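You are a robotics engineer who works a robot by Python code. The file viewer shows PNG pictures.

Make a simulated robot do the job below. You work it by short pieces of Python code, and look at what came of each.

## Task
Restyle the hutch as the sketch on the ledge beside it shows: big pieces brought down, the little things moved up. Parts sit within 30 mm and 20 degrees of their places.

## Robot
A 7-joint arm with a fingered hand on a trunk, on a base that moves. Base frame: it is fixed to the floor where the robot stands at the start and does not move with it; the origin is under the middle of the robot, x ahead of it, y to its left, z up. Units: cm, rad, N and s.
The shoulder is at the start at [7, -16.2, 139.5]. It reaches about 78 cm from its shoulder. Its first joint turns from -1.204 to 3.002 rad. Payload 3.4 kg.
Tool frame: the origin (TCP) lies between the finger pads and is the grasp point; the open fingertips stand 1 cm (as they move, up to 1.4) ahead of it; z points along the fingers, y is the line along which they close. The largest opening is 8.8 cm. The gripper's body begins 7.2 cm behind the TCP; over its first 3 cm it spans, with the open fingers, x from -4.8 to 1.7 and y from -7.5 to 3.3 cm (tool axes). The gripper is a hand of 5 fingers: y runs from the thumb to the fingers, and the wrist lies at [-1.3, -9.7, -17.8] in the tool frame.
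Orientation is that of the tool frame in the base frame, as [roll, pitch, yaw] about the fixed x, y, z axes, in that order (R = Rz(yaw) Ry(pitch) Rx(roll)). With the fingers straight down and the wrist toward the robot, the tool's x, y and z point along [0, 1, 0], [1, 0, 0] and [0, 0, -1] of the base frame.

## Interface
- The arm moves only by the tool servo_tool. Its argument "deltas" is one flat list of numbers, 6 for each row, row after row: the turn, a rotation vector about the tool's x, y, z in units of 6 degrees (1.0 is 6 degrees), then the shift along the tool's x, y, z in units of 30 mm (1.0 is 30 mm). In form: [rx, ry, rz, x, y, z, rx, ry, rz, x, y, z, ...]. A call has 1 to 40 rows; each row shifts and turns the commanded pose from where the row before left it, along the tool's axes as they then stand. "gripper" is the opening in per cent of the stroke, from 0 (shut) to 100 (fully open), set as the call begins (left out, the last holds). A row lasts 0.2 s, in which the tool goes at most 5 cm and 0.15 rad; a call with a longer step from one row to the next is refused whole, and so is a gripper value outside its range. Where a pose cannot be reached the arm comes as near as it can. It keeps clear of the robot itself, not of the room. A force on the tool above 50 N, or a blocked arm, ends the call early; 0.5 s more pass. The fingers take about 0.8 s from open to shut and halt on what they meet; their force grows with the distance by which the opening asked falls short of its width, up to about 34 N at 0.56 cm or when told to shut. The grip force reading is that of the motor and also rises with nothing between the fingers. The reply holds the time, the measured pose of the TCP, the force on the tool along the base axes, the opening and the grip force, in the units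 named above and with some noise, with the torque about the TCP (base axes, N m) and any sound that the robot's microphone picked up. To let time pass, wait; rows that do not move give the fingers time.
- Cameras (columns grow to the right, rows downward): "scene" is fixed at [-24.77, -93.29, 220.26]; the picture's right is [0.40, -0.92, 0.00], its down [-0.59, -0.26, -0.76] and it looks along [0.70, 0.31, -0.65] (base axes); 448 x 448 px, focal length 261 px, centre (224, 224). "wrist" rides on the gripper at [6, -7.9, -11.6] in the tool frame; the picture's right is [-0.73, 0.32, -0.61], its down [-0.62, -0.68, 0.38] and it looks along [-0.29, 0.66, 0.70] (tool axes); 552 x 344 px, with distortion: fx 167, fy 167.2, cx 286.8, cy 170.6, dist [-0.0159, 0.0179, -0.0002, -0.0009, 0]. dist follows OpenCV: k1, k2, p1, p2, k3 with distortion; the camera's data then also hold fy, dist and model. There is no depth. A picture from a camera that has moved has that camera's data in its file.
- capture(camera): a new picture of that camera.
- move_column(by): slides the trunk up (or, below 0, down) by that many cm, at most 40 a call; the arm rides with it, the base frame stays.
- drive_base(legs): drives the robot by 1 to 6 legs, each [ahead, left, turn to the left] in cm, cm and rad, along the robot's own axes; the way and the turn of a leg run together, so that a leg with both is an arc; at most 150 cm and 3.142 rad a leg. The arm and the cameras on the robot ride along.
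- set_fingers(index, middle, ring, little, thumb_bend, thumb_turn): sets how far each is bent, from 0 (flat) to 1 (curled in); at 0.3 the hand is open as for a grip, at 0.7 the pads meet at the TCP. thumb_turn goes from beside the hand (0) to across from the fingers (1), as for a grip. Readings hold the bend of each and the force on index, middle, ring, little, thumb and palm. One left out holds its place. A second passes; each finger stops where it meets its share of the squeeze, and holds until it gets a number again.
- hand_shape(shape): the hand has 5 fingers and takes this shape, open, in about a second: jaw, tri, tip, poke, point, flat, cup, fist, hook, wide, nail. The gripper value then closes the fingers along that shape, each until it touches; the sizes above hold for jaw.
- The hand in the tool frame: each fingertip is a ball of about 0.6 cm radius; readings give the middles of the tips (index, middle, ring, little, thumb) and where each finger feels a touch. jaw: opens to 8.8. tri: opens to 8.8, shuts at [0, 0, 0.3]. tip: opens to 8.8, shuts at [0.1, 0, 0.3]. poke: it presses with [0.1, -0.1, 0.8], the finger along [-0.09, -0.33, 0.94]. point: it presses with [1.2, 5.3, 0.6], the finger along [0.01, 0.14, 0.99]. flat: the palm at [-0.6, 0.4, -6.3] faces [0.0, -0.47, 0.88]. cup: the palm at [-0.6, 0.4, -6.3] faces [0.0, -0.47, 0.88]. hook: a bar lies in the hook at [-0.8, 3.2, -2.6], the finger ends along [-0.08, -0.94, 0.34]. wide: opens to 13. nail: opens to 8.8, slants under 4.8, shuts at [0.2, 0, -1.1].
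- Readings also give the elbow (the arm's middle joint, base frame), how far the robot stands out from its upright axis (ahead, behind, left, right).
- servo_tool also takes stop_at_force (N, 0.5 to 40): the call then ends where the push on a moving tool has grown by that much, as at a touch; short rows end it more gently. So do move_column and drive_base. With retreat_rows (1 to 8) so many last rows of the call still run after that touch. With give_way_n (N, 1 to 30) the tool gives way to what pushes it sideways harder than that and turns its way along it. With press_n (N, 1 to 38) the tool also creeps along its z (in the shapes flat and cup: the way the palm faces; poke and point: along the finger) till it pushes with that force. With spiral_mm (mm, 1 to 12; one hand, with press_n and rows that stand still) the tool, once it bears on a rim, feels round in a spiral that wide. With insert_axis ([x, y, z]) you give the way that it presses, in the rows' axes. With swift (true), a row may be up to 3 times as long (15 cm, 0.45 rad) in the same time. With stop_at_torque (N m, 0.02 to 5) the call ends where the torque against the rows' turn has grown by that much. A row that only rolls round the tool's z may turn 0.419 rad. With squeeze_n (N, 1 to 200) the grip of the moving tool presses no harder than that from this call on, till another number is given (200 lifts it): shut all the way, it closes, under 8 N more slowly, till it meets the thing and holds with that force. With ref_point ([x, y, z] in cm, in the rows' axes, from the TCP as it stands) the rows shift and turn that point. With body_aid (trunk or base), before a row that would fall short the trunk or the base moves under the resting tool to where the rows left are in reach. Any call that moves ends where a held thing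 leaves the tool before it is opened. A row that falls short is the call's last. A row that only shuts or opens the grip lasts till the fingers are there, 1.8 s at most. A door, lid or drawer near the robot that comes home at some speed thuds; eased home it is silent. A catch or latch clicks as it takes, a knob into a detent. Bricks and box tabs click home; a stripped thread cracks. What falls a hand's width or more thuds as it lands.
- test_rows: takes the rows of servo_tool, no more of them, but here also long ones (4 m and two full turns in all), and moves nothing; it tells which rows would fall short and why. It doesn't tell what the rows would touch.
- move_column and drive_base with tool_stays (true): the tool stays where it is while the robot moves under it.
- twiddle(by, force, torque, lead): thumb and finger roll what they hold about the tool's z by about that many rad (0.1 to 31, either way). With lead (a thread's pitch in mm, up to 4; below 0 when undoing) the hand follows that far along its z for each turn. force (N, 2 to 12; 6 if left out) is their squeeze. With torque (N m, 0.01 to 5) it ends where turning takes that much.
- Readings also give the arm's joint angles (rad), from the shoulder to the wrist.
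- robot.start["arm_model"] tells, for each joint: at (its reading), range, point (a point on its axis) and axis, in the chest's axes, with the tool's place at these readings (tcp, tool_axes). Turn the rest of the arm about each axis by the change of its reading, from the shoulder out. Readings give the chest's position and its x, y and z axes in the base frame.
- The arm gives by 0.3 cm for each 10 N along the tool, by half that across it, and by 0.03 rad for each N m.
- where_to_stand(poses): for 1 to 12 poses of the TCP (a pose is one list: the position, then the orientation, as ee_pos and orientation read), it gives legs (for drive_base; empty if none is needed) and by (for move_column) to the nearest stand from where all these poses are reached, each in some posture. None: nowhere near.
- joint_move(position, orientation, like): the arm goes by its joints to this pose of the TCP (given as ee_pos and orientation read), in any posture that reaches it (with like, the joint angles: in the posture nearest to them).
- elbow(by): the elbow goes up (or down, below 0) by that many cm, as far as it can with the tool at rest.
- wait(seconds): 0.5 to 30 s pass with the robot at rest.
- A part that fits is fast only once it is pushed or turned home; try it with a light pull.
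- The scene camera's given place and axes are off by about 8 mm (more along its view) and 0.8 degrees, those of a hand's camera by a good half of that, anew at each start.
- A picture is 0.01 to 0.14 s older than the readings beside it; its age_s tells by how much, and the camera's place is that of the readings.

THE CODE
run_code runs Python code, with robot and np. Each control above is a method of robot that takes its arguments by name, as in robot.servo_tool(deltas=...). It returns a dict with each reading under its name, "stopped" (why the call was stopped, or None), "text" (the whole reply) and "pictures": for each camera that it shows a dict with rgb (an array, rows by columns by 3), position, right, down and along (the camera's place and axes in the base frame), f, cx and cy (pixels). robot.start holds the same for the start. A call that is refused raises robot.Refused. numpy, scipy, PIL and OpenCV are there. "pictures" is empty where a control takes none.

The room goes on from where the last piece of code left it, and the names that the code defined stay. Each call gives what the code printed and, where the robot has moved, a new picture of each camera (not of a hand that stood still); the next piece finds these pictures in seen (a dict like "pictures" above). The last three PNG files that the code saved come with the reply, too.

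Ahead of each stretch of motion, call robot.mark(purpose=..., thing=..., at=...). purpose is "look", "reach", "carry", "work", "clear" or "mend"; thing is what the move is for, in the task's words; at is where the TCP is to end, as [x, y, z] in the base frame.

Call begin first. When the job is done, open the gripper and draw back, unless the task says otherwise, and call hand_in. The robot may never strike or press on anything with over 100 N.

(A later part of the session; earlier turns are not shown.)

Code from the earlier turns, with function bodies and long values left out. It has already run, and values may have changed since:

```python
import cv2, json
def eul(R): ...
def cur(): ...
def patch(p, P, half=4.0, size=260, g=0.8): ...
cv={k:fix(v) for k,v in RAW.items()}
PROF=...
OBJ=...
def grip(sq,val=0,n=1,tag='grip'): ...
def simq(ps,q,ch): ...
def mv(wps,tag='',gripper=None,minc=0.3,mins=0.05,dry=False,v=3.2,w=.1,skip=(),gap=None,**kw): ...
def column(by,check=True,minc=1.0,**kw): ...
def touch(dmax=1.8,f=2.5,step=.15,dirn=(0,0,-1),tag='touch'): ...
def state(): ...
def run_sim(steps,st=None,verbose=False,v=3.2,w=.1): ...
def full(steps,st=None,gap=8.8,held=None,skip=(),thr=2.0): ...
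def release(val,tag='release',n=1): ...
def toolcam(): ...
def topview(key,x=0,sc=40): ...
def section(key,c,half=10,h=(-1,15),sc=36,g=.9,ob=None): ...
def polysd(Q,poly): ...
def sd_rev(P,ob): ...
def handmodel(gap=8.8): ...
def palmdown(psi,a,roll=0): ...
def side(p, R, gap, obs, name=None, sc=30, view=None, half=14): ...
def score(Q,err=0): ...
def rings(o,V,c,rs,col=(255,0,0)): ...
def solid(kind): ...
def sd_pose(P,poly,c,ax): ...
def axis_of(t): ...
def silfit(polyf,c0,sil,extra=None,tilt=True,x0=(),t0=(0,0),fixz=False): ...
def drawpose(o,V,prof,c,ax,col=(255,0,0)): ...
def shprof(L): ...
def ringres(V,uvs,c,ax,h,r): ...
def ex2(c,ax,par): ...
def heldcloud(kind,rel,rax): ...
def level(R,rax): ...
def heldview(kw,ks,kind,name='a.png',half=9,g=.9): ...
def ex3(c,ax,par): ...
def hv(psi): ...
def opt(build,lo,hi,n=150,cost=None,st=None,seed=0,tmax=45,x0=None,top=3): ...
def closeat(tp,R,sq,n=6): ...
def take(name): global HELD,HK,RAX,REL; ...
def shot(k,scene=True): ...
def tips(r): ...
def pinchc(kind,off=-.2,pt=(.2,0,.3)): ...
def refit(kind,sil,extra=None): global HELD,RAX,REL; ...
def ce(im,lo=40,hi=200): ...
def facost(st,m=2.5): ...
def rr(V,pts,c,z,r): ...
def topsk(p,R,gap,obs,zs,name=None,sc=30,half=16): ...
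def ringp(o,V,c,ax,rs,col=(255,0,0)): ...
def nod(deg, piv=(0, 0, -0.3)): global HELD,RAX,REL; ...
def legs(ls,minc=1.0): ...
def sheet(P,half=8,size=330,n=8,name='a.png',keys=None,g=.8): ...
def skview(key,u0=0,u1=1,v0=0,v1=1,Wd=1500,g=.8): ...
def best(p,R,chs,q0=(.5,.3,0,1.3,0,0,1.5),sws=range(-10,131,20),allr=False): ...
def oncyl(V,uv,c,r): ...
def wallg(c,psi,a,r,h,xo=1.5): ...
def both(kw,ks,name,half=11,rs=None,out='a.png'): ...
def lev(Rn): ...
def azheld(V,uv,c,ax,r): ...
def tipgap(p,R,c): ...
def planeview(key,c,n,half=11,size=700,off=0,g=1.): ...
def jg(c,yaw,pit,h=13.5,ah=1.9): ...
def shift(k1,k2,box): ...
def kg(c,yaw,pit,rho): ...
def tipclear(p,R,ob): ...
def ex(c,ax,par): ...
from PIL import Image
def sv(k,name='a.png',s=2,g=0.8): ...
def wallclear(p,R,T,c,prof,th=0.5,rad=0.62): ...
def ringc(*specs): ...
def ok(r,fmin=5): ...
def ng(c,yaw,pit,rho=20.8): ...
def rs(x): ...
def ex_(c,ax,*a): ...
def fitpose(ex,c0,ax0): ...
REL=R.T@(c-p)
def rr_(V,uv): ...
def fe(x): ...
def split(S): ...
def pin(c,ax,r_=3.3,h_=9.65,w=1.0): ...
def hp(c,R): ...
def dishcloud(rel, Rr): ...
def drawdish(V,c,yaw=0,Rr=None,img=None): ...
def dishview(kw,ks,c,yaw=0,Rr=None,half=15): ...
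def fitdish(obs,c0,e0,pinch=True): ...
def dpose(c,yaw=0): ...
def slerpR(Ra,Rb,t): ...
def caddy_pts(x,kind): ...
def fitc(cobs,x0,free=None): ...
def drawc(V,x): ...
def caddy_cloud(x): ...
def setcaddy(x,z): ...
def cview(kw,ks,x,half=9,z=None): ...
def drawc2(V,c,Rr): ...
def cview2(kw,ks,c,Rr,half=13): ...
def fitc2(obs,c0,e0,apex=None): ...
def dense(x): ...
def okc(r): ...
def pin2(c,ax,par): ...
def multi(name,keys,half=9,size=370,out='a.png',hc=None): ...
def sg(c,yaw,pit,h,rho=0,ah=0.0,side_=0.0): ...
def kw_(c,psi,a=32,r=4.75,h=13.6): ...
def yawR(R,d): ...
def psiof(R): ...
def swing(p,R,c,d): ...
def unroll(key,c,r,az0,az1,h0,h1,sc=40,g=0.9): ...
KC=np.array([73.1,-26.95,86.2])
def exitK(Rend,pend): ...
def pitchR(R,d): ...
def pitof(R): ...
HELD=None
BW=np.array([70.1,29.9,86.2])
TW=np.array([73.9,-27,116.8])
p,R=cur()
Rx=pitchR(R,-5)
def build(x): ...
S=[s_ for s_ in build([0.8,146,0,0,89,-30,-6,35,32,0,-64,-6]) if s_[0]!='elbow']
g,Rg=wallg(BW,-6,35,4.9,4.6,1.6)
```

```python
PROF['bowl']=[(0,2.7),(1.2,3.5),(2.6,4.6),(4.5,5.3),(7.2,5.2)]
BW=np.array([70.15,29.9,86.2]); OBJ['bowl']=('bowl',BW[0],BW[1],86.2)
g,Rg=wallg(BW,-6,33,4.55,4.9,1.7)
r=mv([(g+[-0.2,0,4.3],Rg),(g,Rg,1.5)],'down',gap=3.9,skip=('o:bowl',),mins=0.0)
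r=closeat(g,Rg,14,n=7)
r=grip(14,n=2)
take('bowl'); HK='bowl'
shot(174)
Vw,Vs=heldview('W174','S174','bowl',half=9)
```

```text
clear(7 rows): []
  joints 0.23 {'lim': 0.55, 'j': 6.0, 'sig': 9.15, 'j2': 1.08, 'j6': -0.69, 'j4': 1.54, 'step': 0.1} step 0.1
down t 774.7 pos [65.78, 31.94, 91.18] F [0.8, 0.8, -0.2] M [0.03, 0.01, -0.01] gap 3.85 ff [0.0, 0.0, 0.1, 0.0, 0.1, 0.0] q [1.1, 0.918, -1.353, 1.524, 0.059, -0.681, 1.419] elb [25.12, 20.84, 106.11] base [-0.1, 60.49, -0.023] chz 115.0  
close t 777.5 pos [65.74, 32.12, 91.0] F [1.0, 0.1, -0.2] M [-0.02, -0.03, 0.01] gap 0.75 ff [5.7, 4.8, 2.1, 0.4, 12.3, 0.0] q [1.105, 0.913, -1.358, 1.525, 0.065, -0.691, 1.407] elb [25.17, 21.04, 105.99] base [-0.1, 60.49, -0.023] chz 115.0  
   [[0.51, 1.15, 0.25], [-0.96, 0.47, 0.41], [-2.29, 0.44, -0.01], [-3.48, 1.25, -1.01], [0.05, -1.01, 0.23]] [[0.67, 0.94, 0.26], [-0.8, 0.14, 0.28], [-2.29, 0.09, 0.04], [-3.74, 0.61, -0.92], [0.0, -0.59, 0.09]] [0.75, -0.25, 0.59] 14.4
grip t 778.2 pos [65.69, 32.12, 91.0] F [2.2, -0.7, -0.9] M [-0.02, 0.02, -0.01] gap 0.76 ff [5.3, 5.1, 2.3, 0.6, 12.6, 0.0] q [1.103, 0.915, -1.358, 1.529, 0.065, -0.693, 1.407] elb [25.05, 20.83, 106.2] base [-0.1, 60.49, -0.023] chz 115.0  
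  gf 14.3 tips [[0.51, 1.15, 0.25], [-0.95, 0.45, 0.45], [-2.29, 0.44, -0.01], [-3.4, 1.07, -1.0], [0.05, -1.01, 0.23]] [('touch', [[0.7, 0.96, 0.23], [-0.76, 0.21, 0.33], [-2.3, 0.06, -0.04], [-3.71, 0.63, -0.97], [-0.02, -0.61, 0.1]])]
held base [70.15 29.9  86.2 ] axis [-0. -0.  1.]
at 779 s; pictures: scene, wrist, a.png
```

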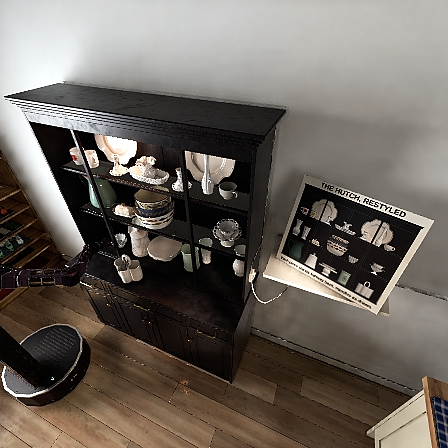

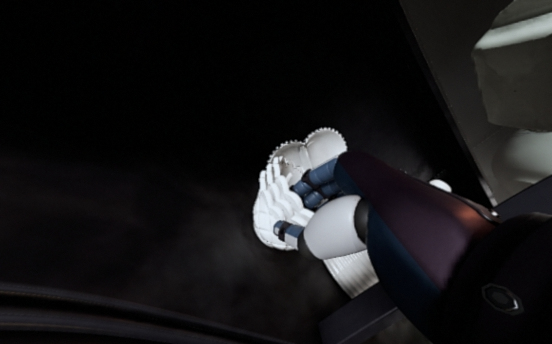

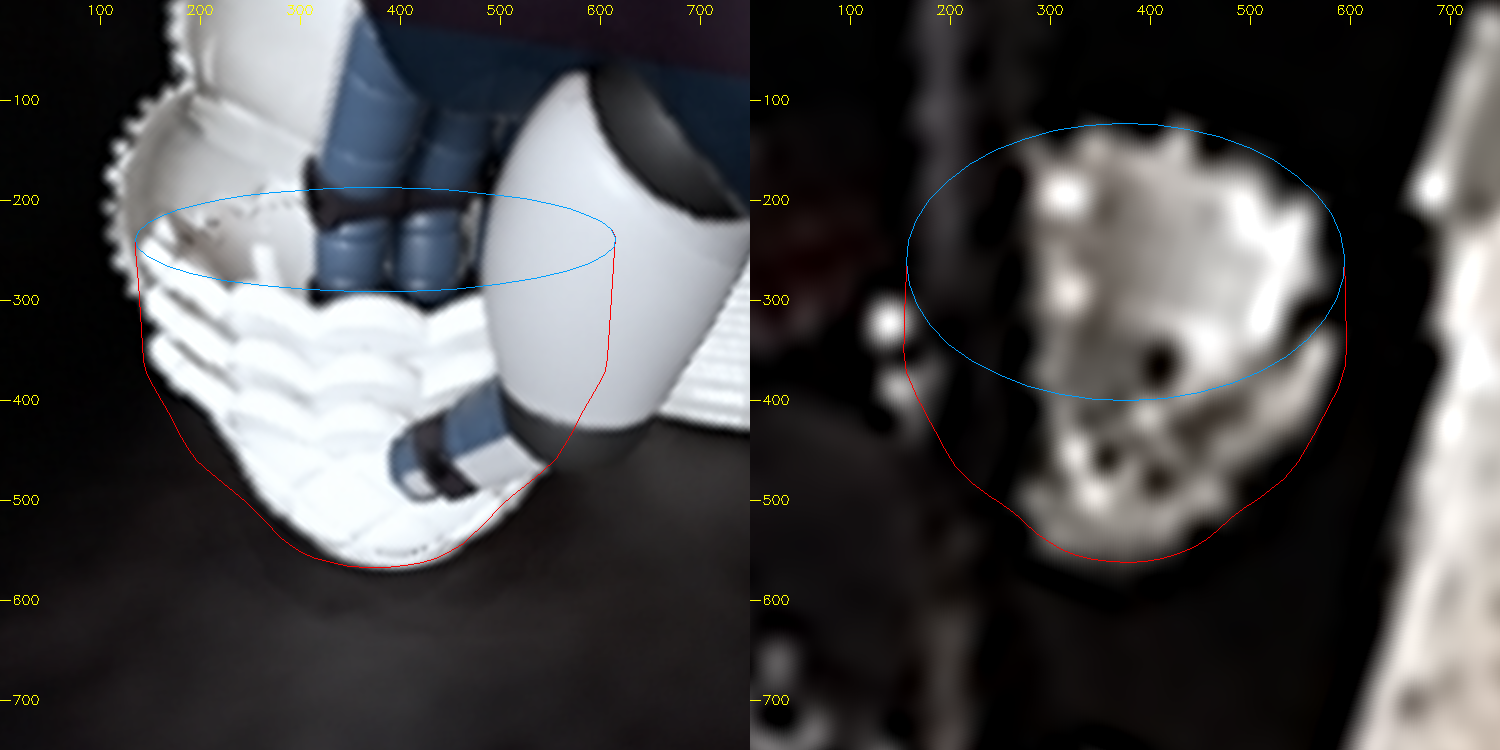

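```python
p,R=cur()
robot.mark(purpose='carry',thing='small hobnail bowl',at=[float(v) for v in wallg(TW,-6,33,4.55,4.9,1.7)[0]])
r=mv([(p+[0,0,1.5],R,0.8),(p+[-1,2.5,3.5],R,1.5)],'lift',gap=0.8,minc=-0.3,mins=0.0); print(r['stopped'])
shot(175)
Vw,Vs=heldview('W175','S175','bowl',half=9)
```

```text
clear(6 rows): [(0.0, 'floor', 'HELD', 0)]
  joints 0.29 {'lim': 0.59, 'j': 6.0, 'sig': 9.2, 'j2': 0.96, 'j6': -0.69, 'j4': 1.53, 'step': 0.04} step 0.04
lift t 780.7 pos [64.8, 34.64, 94.64] F [0.4, -0.5, -3.8] M [0.07, 0.16, 0.0] gap 0.71 ff [7.8, 4.2, 1.7, 0.7, 15.0, 0.0] q [1.164, 0.927, -1.347, 1.667, 0.154, -0.833, 1.346] elb [25.39, 20.48, 107.29] base [-0.1, 60.49, -0.023] chz 114.99  
None
held base [69.23 32.42 89.81] axis [ 0.01 -0.    1.  ]
at 781 s; pictures: scene, wrist, a.png
```

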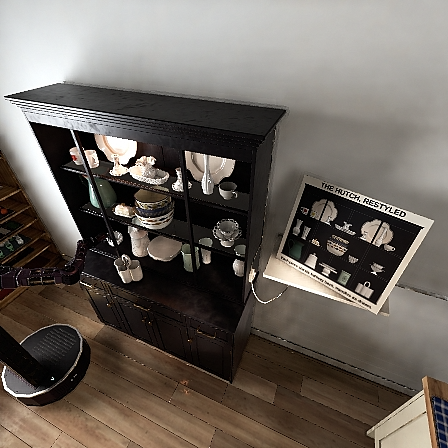

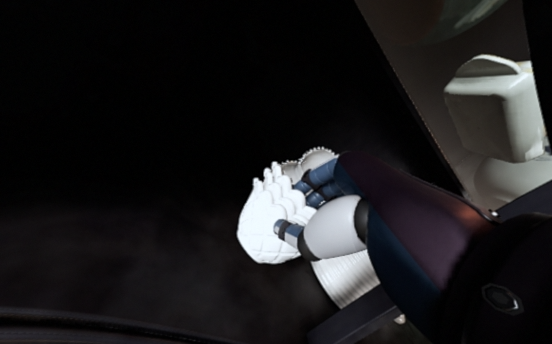

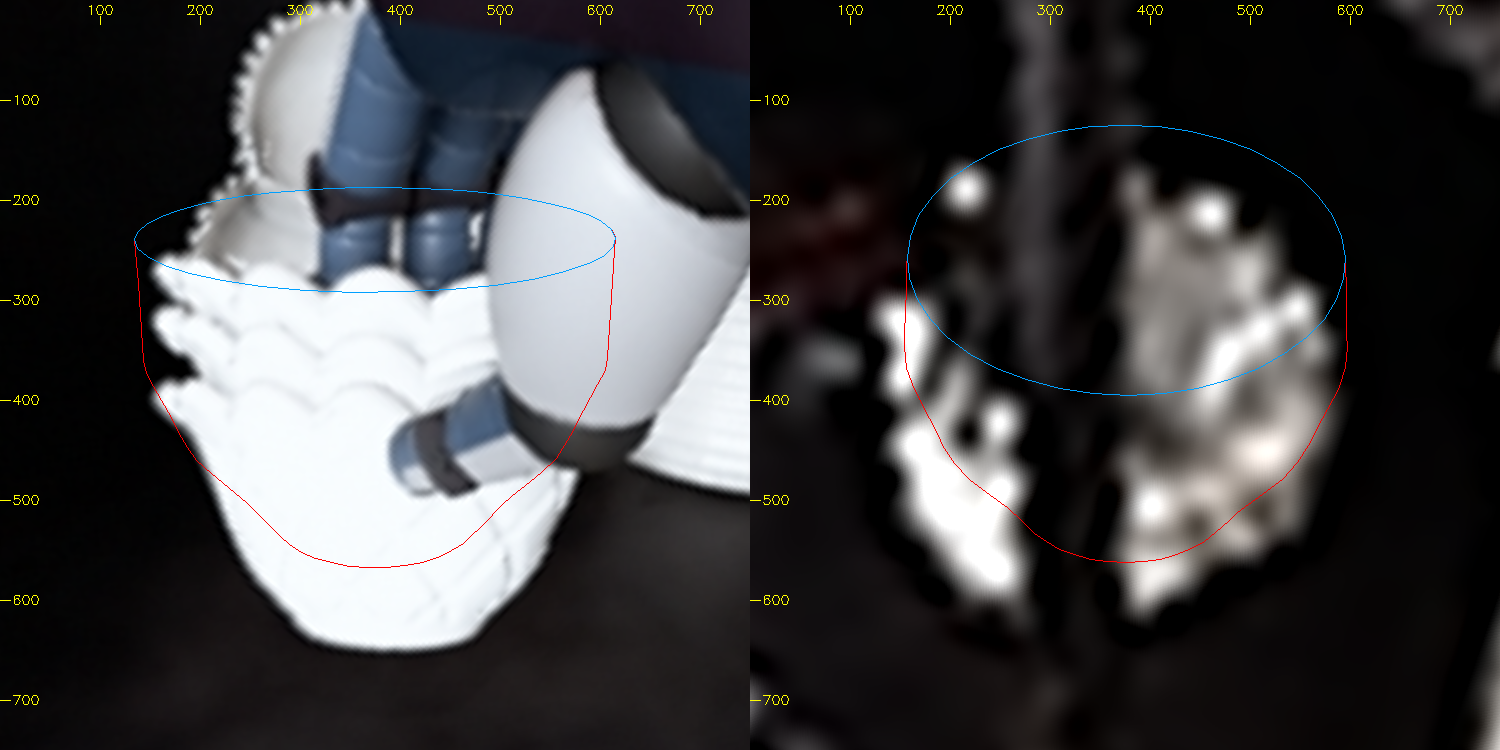

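```python
r=grip(22,n=4)
shot(176)
PROF['bowl']=[(0,2.7),(1.2,3.5),(2.6,4.3),(4.5,5.1),(7.2,5.2)]
sil=[(Vw,[(155,400),(205,480),(240,570),(578,470),(545,550),(390,652),(310,638),(475,638)],1.0),
     (Vs,[(135,305),(150,470),(220,590),(590,410),(548,530),(430,600),(460,200),(548,290)],0.4)]
out=refit('bowl',sil,ringc((Vw,[(160,262),(270,268),(370,270),(470,275)],5.2,7.2,1.0)))
Vw,Vs=heldview('W176','S176','bowl',half=9)
```

```text
grip t 784.8 pos [64.78, 34.66, 94.62] F [-0.2, -0.1, -3.8] M [0.05, 0.13, 0.01] gap 0.61 ff [9.2, 9.1, 2.8, 1.1, 23.4, 0.1] q [1.162, 0.927, -1.347, 1.667, 0.152, -0.833, 1.346] elb [25.39, 20.48, 107.29] base [-0.1, 60.49, -0.023] chz 114.99  
  gf 21.4 tips [[0.42, 1.12, 0.31], [-0.85, 0.5, 0.41], [-2.39, 0.43, 0.07], [-3.55, 0.84, -1.16], [0.23, -0.84, 0.22]] [('touch', [[0.61, 1.02, 0.19], [-0.61, 0.22, 0.25], [-2.09, 0.09, -0.12], [-3.58, 0.53, -1.07], [-0.03, -0.58, 0.3]])]
fit c [67.14 33.81 88.64] axis [ 0.28 -0.26  0.92] tilt 22.4 par [] rms 0.16
held base [67.14 33.81 88.64] axis [ 0.28 -0.26  0.92]
at 785 s; pictures: scene, wrist, a.png
```

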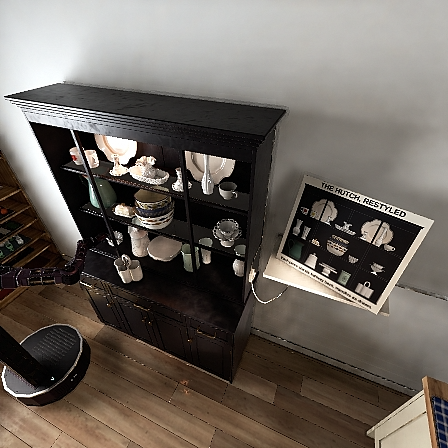

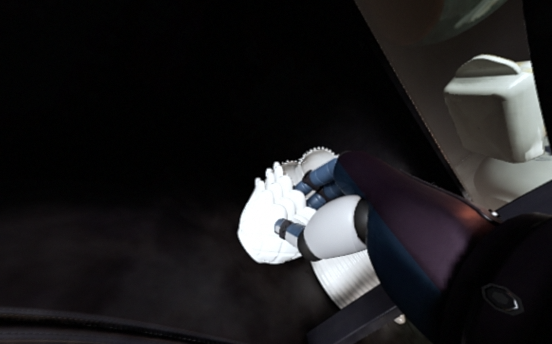

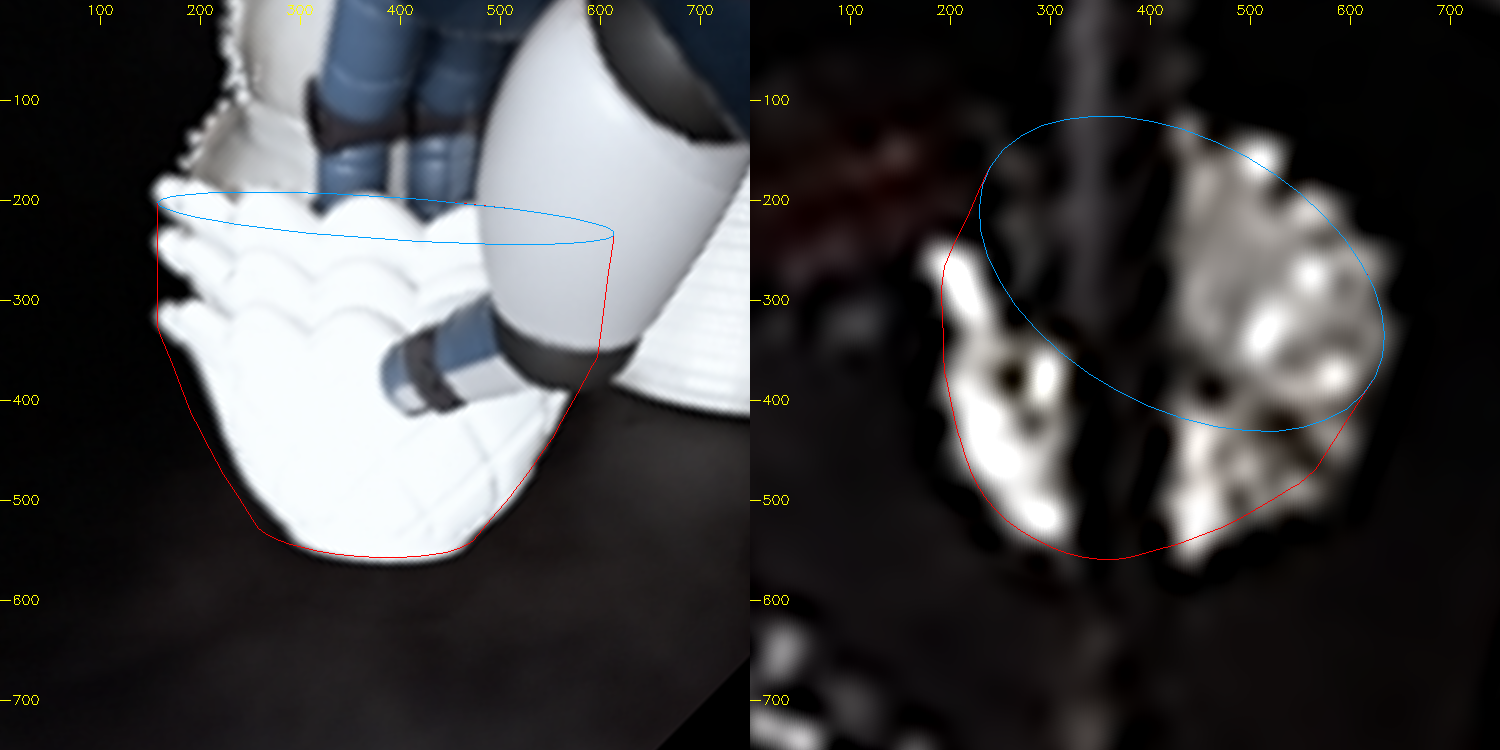

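```python
p,R=cur(); Rl=lev(R); print(psiof(R),psiof(Rl),eul(Rl))
def fa(R):
    w=-R@np.array([-1.3,-9.7,-17.8]); return np.degrees(np.arctan2(w[1],w[0])),np.degrees(np.arcsin(-w[2]/np.linalg.norm(w)))
print(fa(R),fa(Rl))
Rh=slerpR(R,Rl,0.5)
for dz,dy,dyaw in ((30,-64,0),(26,-62,0),(26,-62,-10),(22,-60,-10)):
    Rt=yawR(Rl,dyaw); Rh2=yawR(Rh,dyaw)
    S=[('arm',[(p+[-6,1.0,0.5],R),(np.array([49.5,36,100]),Rh)]),('base',(0,0,dz)),('base',(0,dy,0)),
       ('arm',[hp(TW+[-14,0.5,3],Rh2),hp(TW+[-5,0,2],Rt),hp(TW+[0,0,1.0],Rt),hp(TW,Rt)])]
    print(dz,dy,dyaw); full(S,gap=0.7,held=HELD)
```

```text
-6.5719717115461735 -19.031447217232028 [2.252683127538853, 0.23776097054148249, 1.4275527195871254]
(np.float64(-1.9835043960776109), np.float64(28.683696265497087)) (np.float64(-7.072361772770292), np.float64(11.040825605694375))
30 -64 0
 arm {'lim': 0.09, 'j': 4.0, 'sig': 10.28, 'j2': 1.28, 'j6': -0.83, 'j4': 1.67, 'step': 0.15} err 0 step 0.15 end [ 1.04  1.28 -1.34  2.42 -0.13 -1.27  1.46] sw 91
 arm {'lim': 0.09, 'j': 4.0, 'sig': 9.99, 'j2': 1.28, 'j6': -0.89, 'j4': 1.38, 'step': 0.16} err 0 step 0.16 end [ 1.04  0.67 -1.4   1.38 -0.52 -0.89  1.6 ] sw 84
score 0.09 {'lim': 0.09, 'j': 4.0, 'sig': 9.99, 'j2': 1.28, 'j6': -0.83, 'j4': 1.38, 'step': 0.16}
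clear(7 rows): [(1.3, 'floor', 'HELD', 0)]
clear(12 rows): []
clear(23 rows): [(1.0, 'postL', 'HELD', 3.5)]
clear(10 rows): [(0.0, 'mid', 'HELD', 9)]
forearm: []
26 -62 0
 arm {'lim': 0.09, 'j': 4.0, 'sig': 10.28, 'j2': 1.28, 'j6': -0.83, 'j4': 1.67, 'step': 0.15} err 0 step 0.15 end [ 1.04  1.28 -1.34  2.42 -0.13 -1.27  1.46] sw 91
 arm {'lim': 0.09, 'j': 4.0, 'sig': 10.34, 'j2': 1.28, 'j6': -0.86, 'j4': 1.46, 'step': 0.16} err 0 step 0.16 end [ 1.09  0.75 -1.36  1.46 -0.42 -0.86  1.51] sw 83
score 0.09 {'lim': 0.09, 'j': 4.0, 'sig': 10.28, 'j2': 1.28, 'j6': -0.83, 'j4': 1.46, 'step': 0.16}
clear(7 rows): [(1.3, 'floor', 'HELD', 0)]
clear(10 rows): []
clear(22 rows): [(1.0, 'postL', 'HELD', 3.5)]
clear(9 rows): [(0.0, 'mid', 'HELD', 8)]
forearm: []
26 -62 -10
 arm {'lim': 0.09, 'j': 4.0, 'sig': 10.28, 'j2': 1.28, 'j6': -0.83, 'j4': 1.67, 'step': 0.15} err 0 step 0.15 end [ 1.04  1.28 -1.34  2.42 -0.13 -1.27  1.46] sw 91
 arm {'lim': -0.0, 'j': 6.0, 'sig': 10.63, 'j2': 1.28, 'j6': -1.09, 'j4': 1.41, 'step': 0.17} err 0 step 0.17 end [ 1.13  0.64 -1.4   1.41 -0.37 -1.09  1.48] sw 82
score -0.0 {'lim': -0.0, 'j': 6.0, 'sig': 10.28, 'j2': 1.28, 'j6': -0.83, 'j4': 1.41, 'step': 0.17}
clear(7 rows): [(1.3, 'floor', 'HELD', 0)]
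clear(10 rows): []
clear(22 rows): [(1.0, 'postL', 'HELD', 3.5)]
clear(9 rows): [(0.0, 'mid', 'HELD', 8)]
forearm: []
22 -60 -10
 arm {'lim': 0.09, 'j': 4.0, 'sig': 10.28, 'j2': 1.28, 'j6': -0.83, 'j4': 1.67, 'step': 0.15} err 0 step 0.15 end [ 1.04  1.28 -1.34  2.42 -0.13 -1.27  1.46] sw 91
 arm {'lim': 0.03, 'j': 6.0, 'sig': 10.63, 'j2': 1.28, 'j6': -1.07, 'j4': 1.48, 'step': 0.16} err 0 step 0.16 end [ 1.18  0.71 -1.36  1.48 -0.28 -1.07  1.4 ] sw 82
score 0.03 {'lim': 0.03, 'j': 6.0, 'sig': 10.28, 'j2': 1.28, 'j6': -0.83, 'j4': 1.48, 'step': 0.16}
clear(7 rows): [(1.3, 'floor', 'HELD', 0)]
clear(9 rows): []
clear(22 rows): [(1.0, 'postL', 'HELD', 3.5)]
clear(9 rows): [(0.0, 'mid', 'HELD', 8)]
forearm: []
at 785 s; pictures: none, as the robot has not moved
```

```python
r=mv([(p+[-6,1.0,0.5],R),(np.array([49.5,36,100]),Rh)],'out',gap=0.7,mins=0.0)
if ok(r,5) is not False:
    r=column(27); ok(r,5)
    r=legs([(-2,-6),(0,-56)]); ok(r,5)
    shot(177)
    Vw,Vs=heldview('W177','S177','bowl',half=9)
```

```text
clear(7 rows): [(1.3, 'floor', 'HELD', 0)]
  joints 0.09 {'lim': 0.09, 'j': 4.0, 'sig': 10.28, 'j2': 1.28, 'j6': -0.83, 'j4': 1.67, 'step': 0.15} step 0.15
out t 786.8 pos [49.39, 36.05, 99.99] F [0.1, 0.4, -4.3] M [0.04, 0.14, -0.03] gap 0.6 ff [9.8, 10.5, 2.9, 1.8, 25.2, 0.0] q [1.049, 1.25, -1.342, 2.414, -0.119, -1.271, 1.449] elb [16.76, 15.32, 109.41] base [-0.1, 60.49, -0.023] chz 114.96  
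clear(15 rows): []
column t 791.2 pos [49.46, 36.07, 126.87] F [-0.3, 0.1, -4.2] M [0.1, 0.13, 0.0] gap 0.53 ff [13.0, 5.5, 2.8, 2.8, 24.3, 0.0] q [1.054, 1.248, -1.351, 2.416, -0.122, -1.272, 1.452] elb [16.93, 15.54, 136.38] base [-0.1, 60.49, -0.023] chz 142.03  
clear(34 rows): []
drive t 810.4 pos [47.14, -25.16, 126.99] F [-0.5, -0.6, -2.9] M [0.09, 0.1, -0.01] gap 0.57 ff [11.2, 5.7, 3.0, 2.7, 22.5, 0.0] q [1.056, 1.244, -1.351, 2.417, -0.119, -1.278, 1.449] elb [14.56, -45.37, 136.48] base [-2.53, -0.2, -0.032] chz 142.2  
held base [ 50.29 -26.76 121.54] axis [ 0.14 -0.14  0.98]
at 810 s; pictures: scene, wrist, a.png
```

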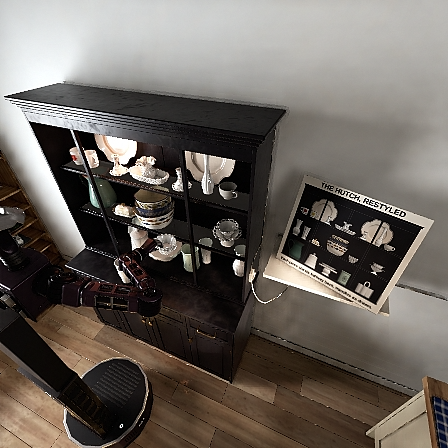

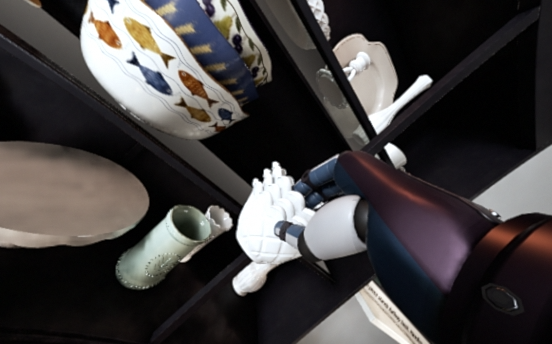

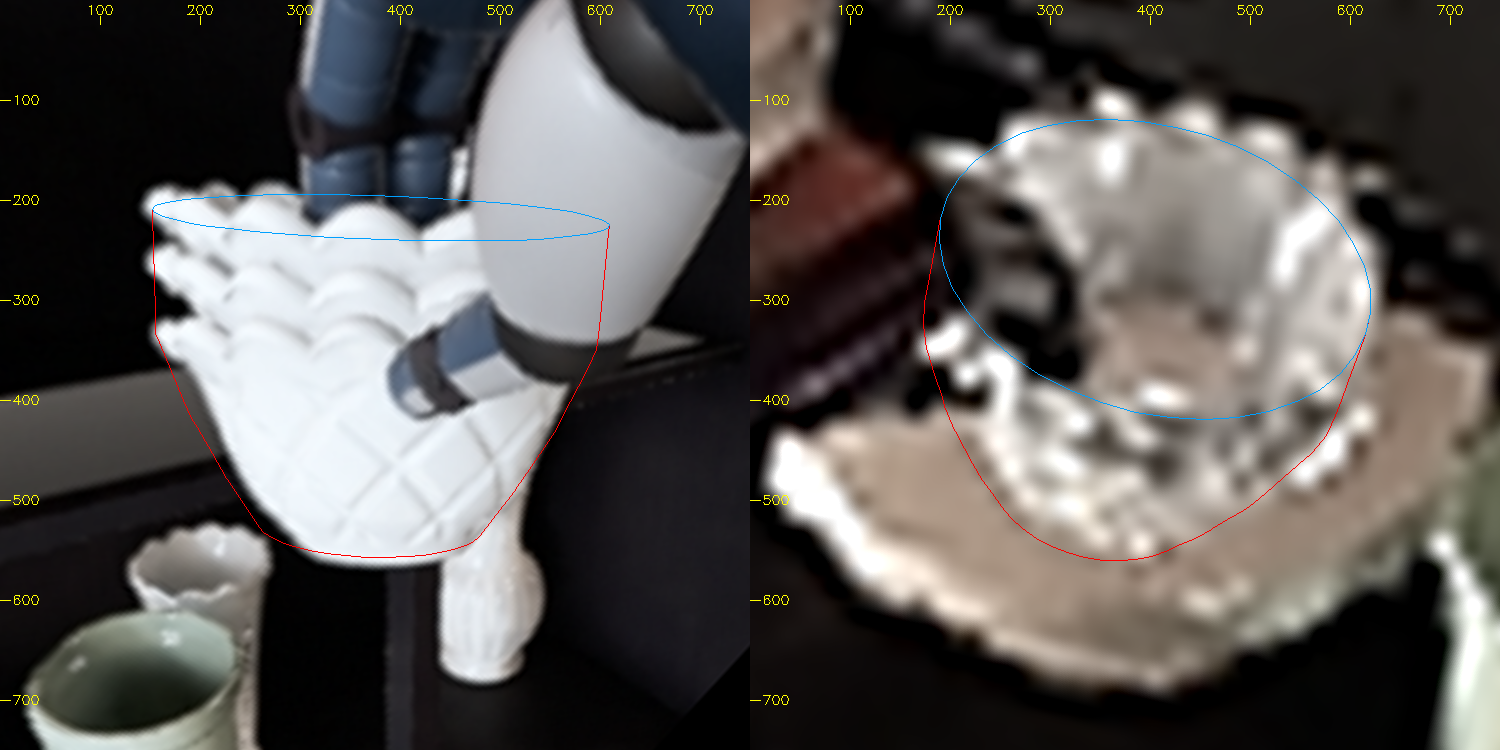

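```python
PROF['bowl']=[(0,2.4),(1.0,3.2),(2.6,4.0),(4.0,4.5),(4.6,5.2),(7.2,5.2)]
sil=[(Vw,[(153,335),(213,420),(245,490),(290,550),(380,568),(470,545),(540,445)],1.0),
     (Vs,[(170,340),(245,460),(330,545),(565,480),(620,420),(628,290)],0.3)]
out=refit('bowl',sil,ringc((Vw,[(145,195),(275,195),(370,205),(465,213)],5.2,7.2,1.0),(Vs,[(360,95),(445,105),(530,128),(620,270)],5.2,7.2,0.3)))
p,R=cur(); Rl=lev(R); Rt=yawR(Rl,-17-psiof(Rl)); Rh2=slerpR(R,Rt,0.5)
r=mv([hp(TW+[-14,0.3,3.5],Rh2),hp(TW+[-5,0,2.2],Rt),hp(TW+[0,0,1.2],Rt)],'in',gap=0.7,mins=0.0); ok(r,5)
shot(178)
Vw,Vs=heldview('W178','S178','bowl',half=9)
Image.open('a.png').save('b.png')
Image.fromarray(unroll('W177',KC,5.15,110,250,0,17)).save('a.png')
```

```text
fit c [ 50.33 -26.71 121.41] axis [ 0.12 -0.16  0.98] tilt 11.6 par [] rms 0.12
clear(10 rows): [(1.2, 'mid', 'HELD', 9)]
  joints 0.1 {'lim': 0.1, 'j': 4.0, 'sig': 8.9, 'j2': 1.26, 'j6': -0.7, 'j4': 1.35, 'step': 0.16} step 0.16
in t 812.7 pos [70.24, -24.97, 122.66] F [-0.1, 0.6, -3.8] M [0.09, 0.16, 0.02] gap 0.57 ff [10.8, 5.9, 3.3, 2.4, 23.1, 0.1] q [1.134, 0.7, -1.349, 1.321, -0.387, -0.679, 1.468] elb [26.86, -35.03, 131.69] base [-2.53, -0.17, -0.032] chz 142.04  
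held base [ 74.19 -27.08 117.8 ] axis [ 0.   -0.01  1.  ]
at 813 s; pictures: scene, wrist, b.png, a.png
```

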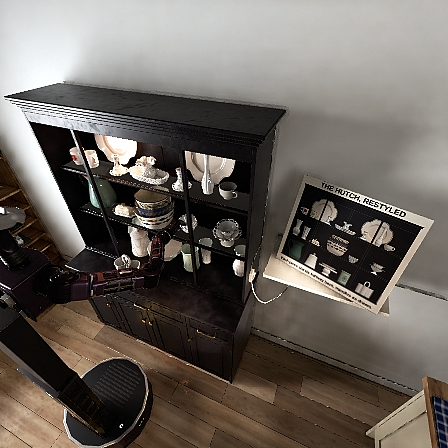

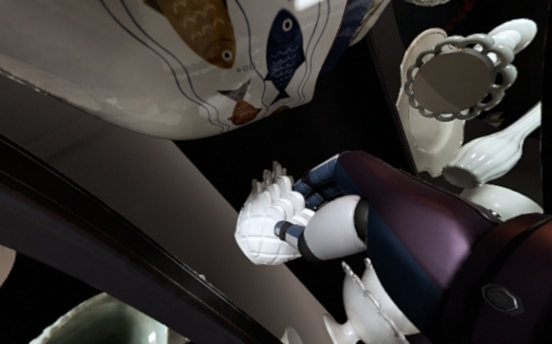

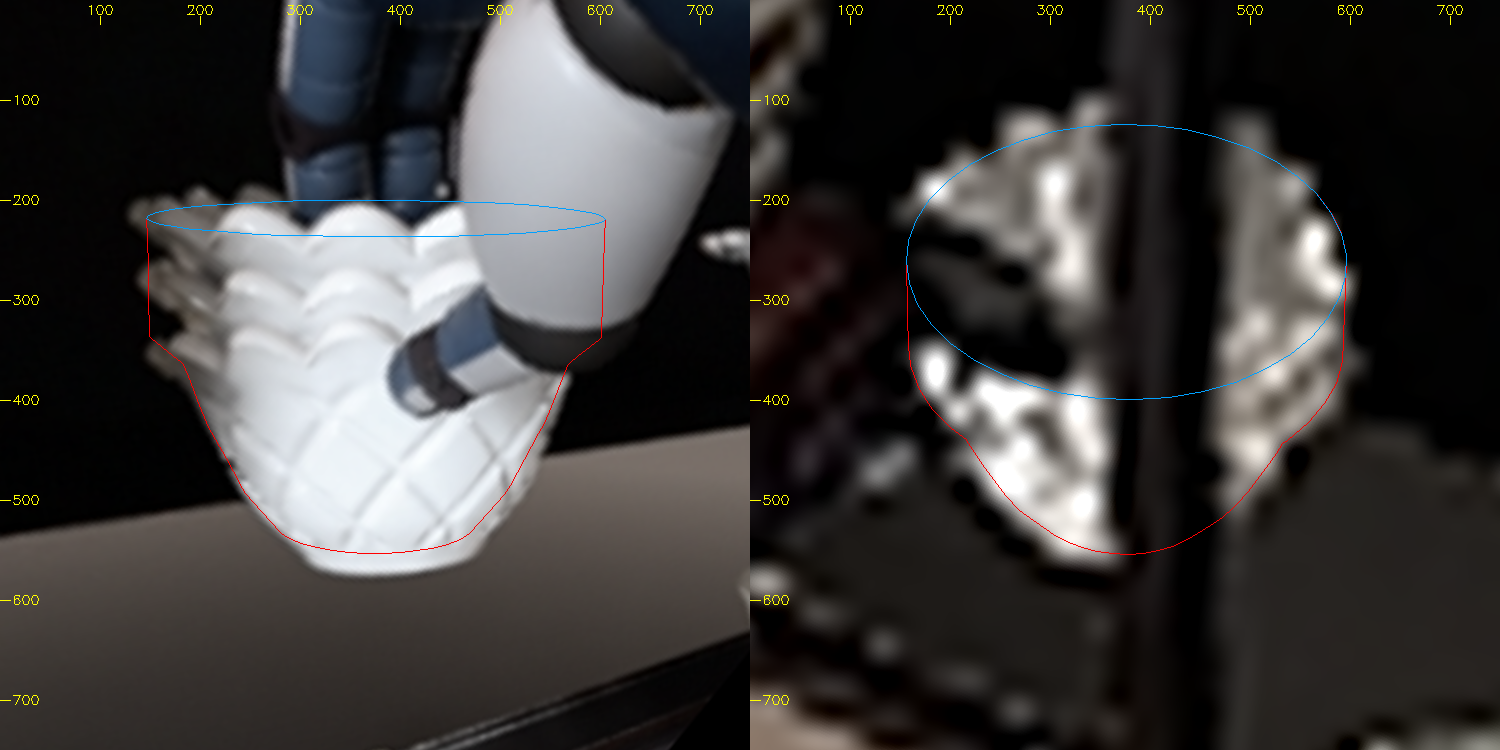

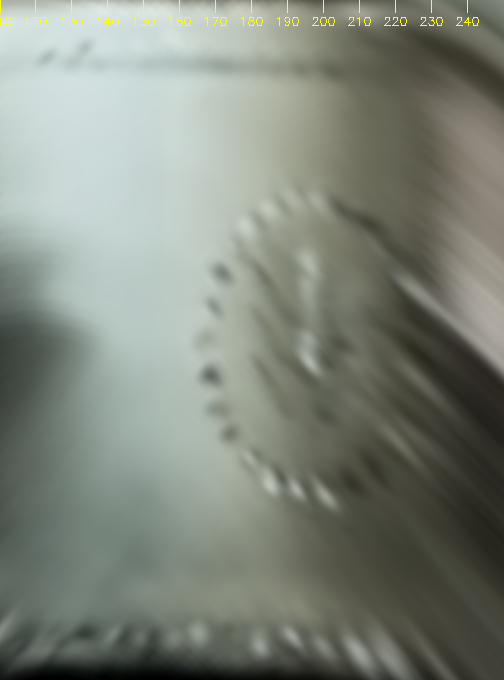

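```python
r=touch(1.8,f=3.0)
p,R=cur(); c=p+R@REL; print(c)
robot.mark(purpose='clear',thing='small hobnail bowl',at=[52,-22,128])
r=release(12); r=release(40)
HELD=None; OBJ['bowl']=('bowl',c[0],c[1],116.8)
shot(179)
Vw,Vs=both('W179','S179','bowl',half=9)
```

```text
touch t 815.3 pos [69.97, -24.87, 121.74] F [-0.4, -0.8, 0.9] M [0.1, 0.05, 0.0] gap 0.57 ff [11.2, 6.2, 3.0, 2.0, 20.9, 0.0] q [1.11, 0.691, -1.337, 1.306, -0.428, -0.672, 1.487] elb [27.19, -35.1, 131.19] base [-2.53, -0.17, -0.032] chz 142.02 STOP stopped in row 10: the force on the tool changed by as much as was asked; the commanded pose now lies on the row's line, as far along as the tool got
[ 73.93 -27.01 116.9 ]
release t 816.4 pos [70.15, -25.09, 121.75] F [0.4, -0.4, 0.8] M [0.05, 0.02, 0.0] gap 1.29 ff [1.8, 0.1, 0.0, 0.5, 1.1, 0.0] q [1.11, 0.688, -1.337, 1.299, -0.431, -0.67, 1.487] elb [27.09, -34.96, 131.47] base [-2.53, -0.17, -0.032] chz 141.98  
release t 817.3 pos [70.12, -25.04, 121.75] F [0.8, 0.0, 0.8] M [-0.01, 0.02, 0.02] gap 3.54 ff [0.0, 0.0, 0.0, 0.0, 0.1, 0.1] q [1.11, 0.688, -1.337, 1.3, -0.431, -0.67, 1.489] elb [27.09, -34.96, 131.47] base [-2.53, -0.17, -0.032] chz 141.98
at 817 s; pictures: scene, wrist, a.png
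```

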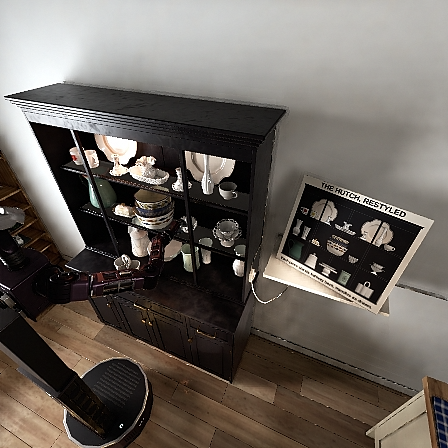

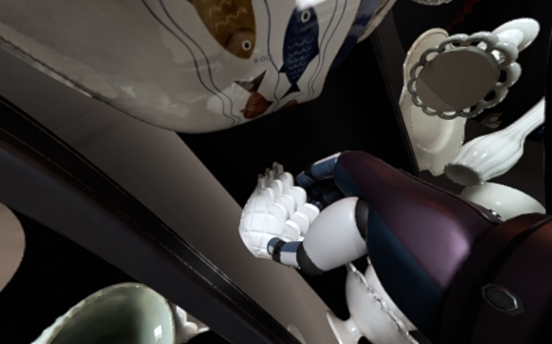

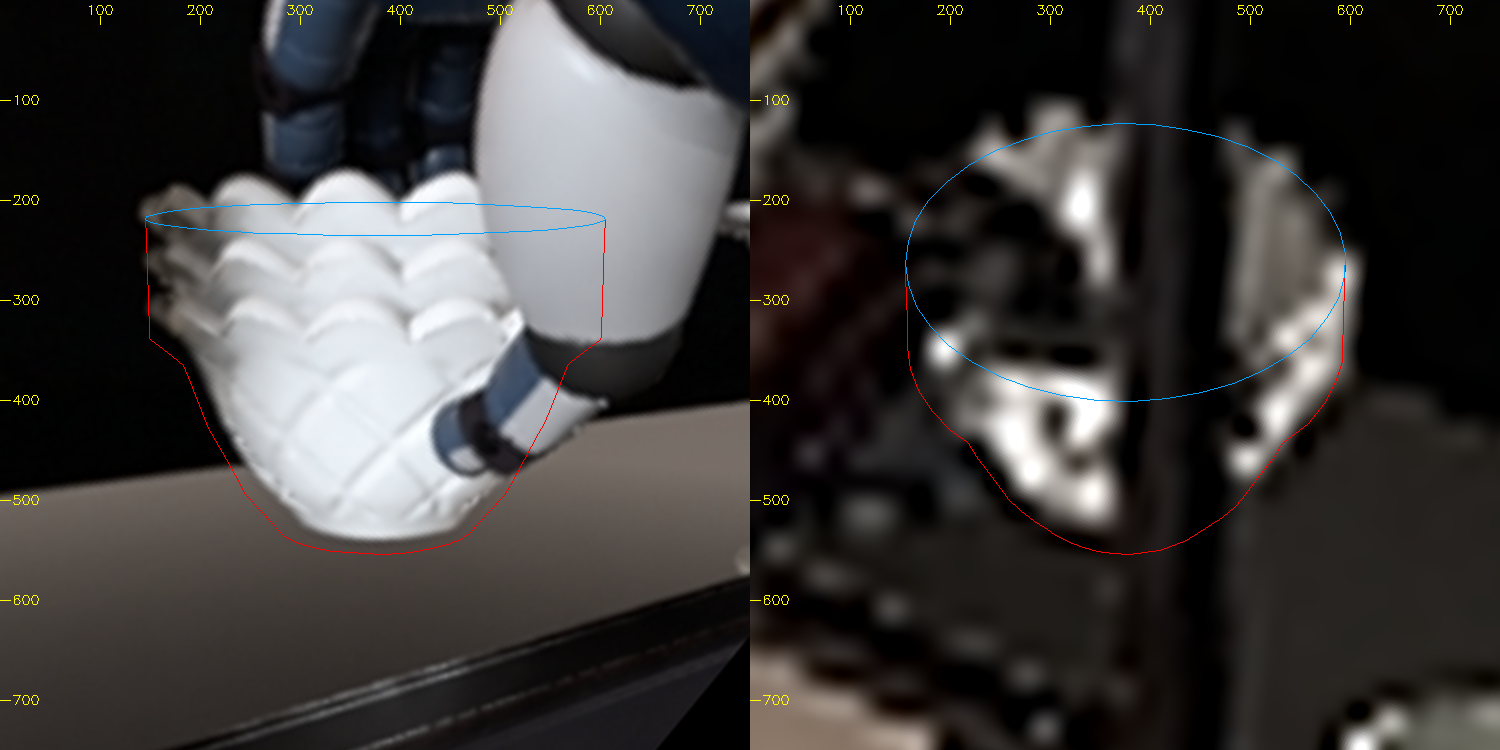

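```python
OBJ['bowl']=('bowl',74.25,-27.1,116.8); PROF['bowl']=[(0,2.4),(1.0,3.2),(2.6,4.0),(4.0,4.5),(4.6,5.2),(7.6,5.3)]
RC=np.array([83.4,23.6,92.8]); RN=np.array([-0.95,0,0.3]); RN/=np.linalg.norm(RN)
ims=[]
for k in ['W163','W164','W166']:
    o=planeview(k,RC,RN,half=11,size=500)
    ims.append(o if isinstance(o,np.ndarray) else o[0])
Image.fromarray(np.hstack(ims)).save('b.png')
sheet(RC,half=11,size=370,n=12,name='a.png')
```

```text
['W7', 'W5', 'W164', 'W163', 'W165', 'W103', 'W102', 'W111', 'W110', 'W17', 'W18', 'W19', 'W109', 'W67', 'W108', 'W39', 'W40', 'W174', 'W176', 'W175', 'W66', 'W38', 'W21', 'W112', 'W22', 'W23', 'W173', 'W14', 'W15', 'W16', 'W137', 'W20', 'W134', 'W136', 'W13', 'W37', 'W135', 'W41', 'W138', 'W166', 'W65', 'W162', 'W68', 'W6', 'W12', 'W96', 'W172', 'W4', 'W161', 'W36', 'W60', 'W101', 'W64', 'W42', 'W118', 'W120', 'W119', 'W125', 'W3', 'W127', 'W63', 'W62', 'W11', 'W44', 'W43', 'W115', 'W116', 'W117', 'W128', 'W61', 'W10', 'W114', 'W98', 'W99', 'W100', 'W2', 'W97', 'W48', 'W0', 'W113', 'W1', 'S', 'S100', 'S101', 'S102', 'S103', 'S104', 'S105', 'S106', 'S107', 'S108', 'S109', 'S110', 'S111', 'S112', 'S113', 'S114', 'S115', 'S116', 'S117', 'S118', 'S119', 'S12', 'S120', 'S121', 'S122', 'S123', 'S124', 'S125', 'S126', 'S127', 'S128', 'S129', 'S130', 'S131', 'S132', 'S133', 'S134', 'S135', 'S136', 'S137', 'S138', 'S139', 'S140', 'S141', 'S142', 'S143', 'S144', 'S145', 'S146', 'S147', 'S148', 'S149', 'S150', 'S151', 'S152', 'S153', 'S154', 'S155', 'S156', 'S157', 'S158', 'S159', 'S16', 'S160', 'S161', 'S162', 'S163', 'S164', 'S165', 'S166', 'S167', 'S168', 'S169', 'S17', 'S170', 'S171', 'S172', 'S173', 'S174', 'S175', 'S176', 'S177', 'S178', 'S179', 'S18', 'S19', 'S23', 'S24', 'S25', 'S27', 'S30', 'S31', 'S32', 'S33', 'S34', 'S35', 'S36', 'S37',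 'S38', 'S40', 'S41', 'S42', 'S43', 'S45', 'S46', 'S47', 'S48', 'S49', 'S5', 'S50', 'S51', 'S52', 'S53', 'S54', 'S55', 'S56', 'S57', 'S58', 'S59', 'S60', 'S62', 'S63', 'S64', 'S66', 'S68', 'S69', 'S70', 'S71', 'S72', 'S74', 'S75', 'S76', 'S78', 'S79', 'S80', 'S81', 'S82', 'S83', 'S84', 'S85', 'S86', 'S88', 'S89', 'S90', 'S91', 'S92', 'S93', 'S94', 'S95', 'S96', 'S97', 'S98', 'S99']
at 817 s; pictures: b.png, a.png
```

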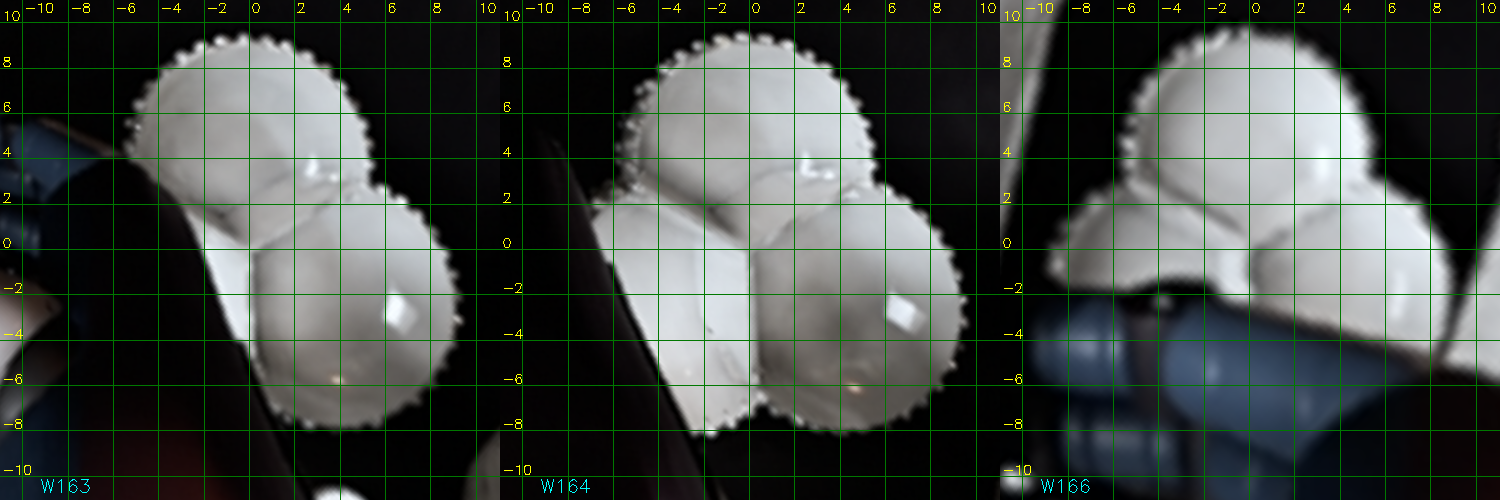

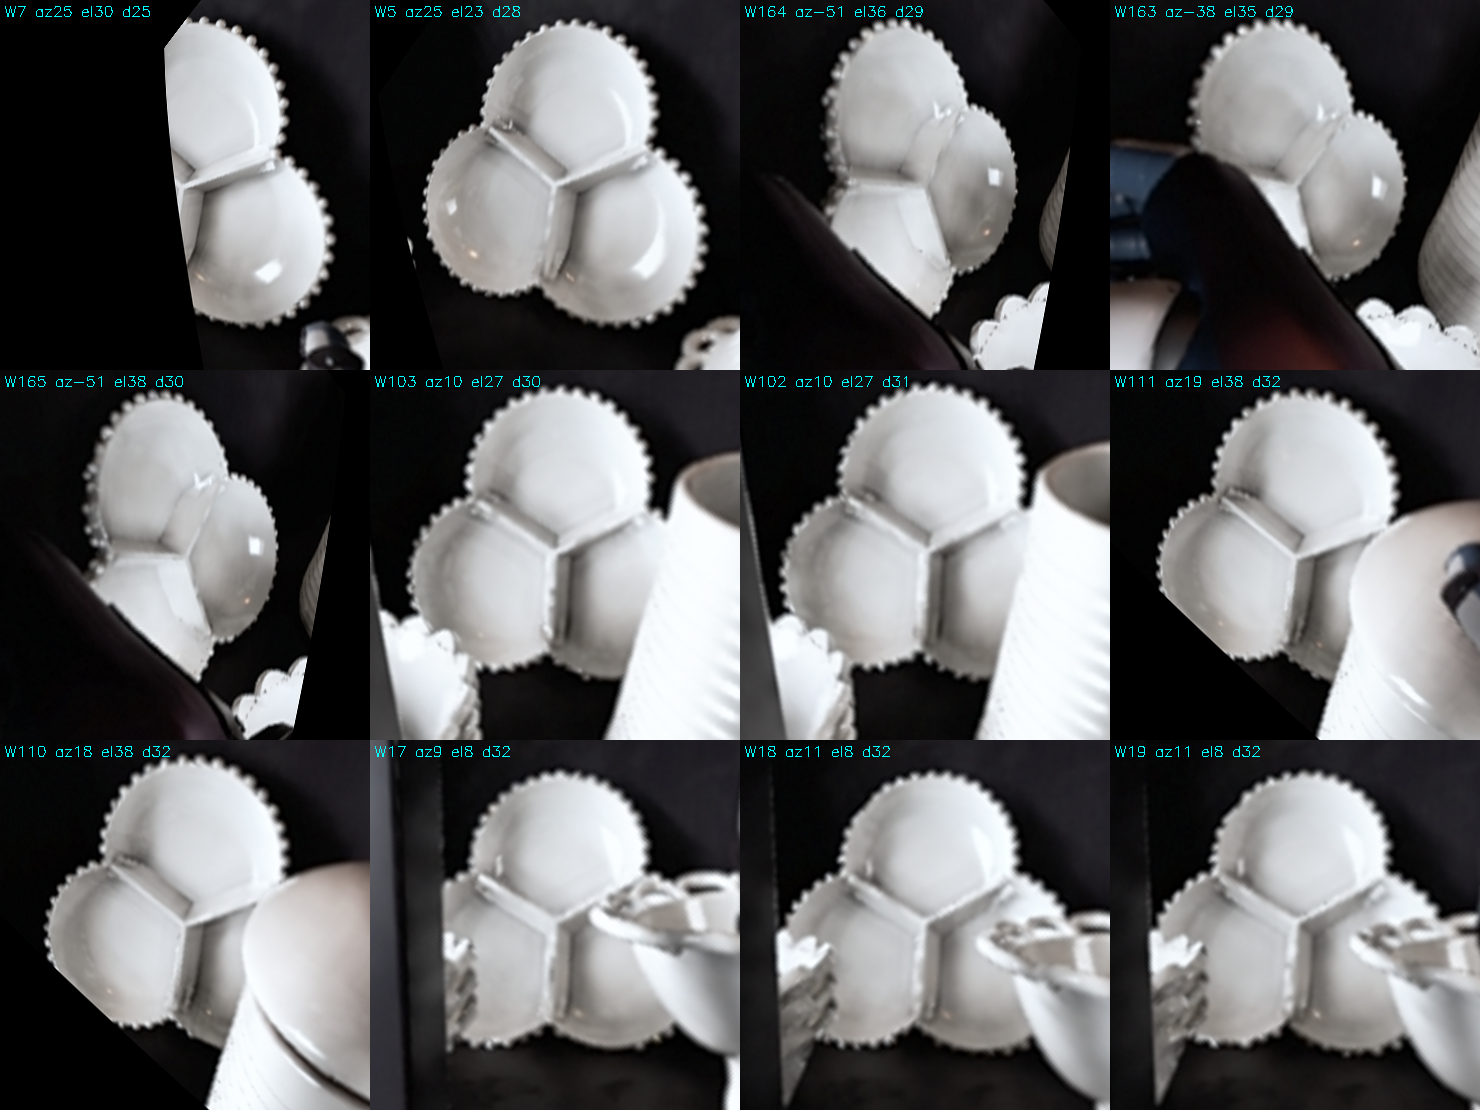

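```python
def pv3(keys,P,half,size=500,g=1.3,name='a.png',draw=None):
    Vs_=[];out=[]
    for k in keys:
        V=patch(cv[k],np.array(P,float),half,size,g); Vs_.append(V)
        o=np.clip(V['rgb'],0,255).astype(np.uint8).copy()
        if draw: draw(o,V)
        for x in range(50,size,50):
            cv2.line(o,(x,0),(x,8),(255,255,0),1); cv2.line(o,(0,x),(8,x),(255,255,0),1)
            if x%100==0:
                cv2.putText(o,str(x),(x-14,20),0,0.4,(255,255,0),1); cv2.putText(o,str(x),(10,x+4),0,0.4,(255,255,0),1)
        cv2.putText(o,k,(size-60,size-10),0,0.5,(0,255,255),1)
        out.append(o)
    Image.fromarray(np.hstack(out)).save(name); return Vs_
VR=pv3(['W5','W164','W103'],RC+[0,0,-1.5],7,g=2.0)
```

```text
at 817 s; pictures: a.png
```

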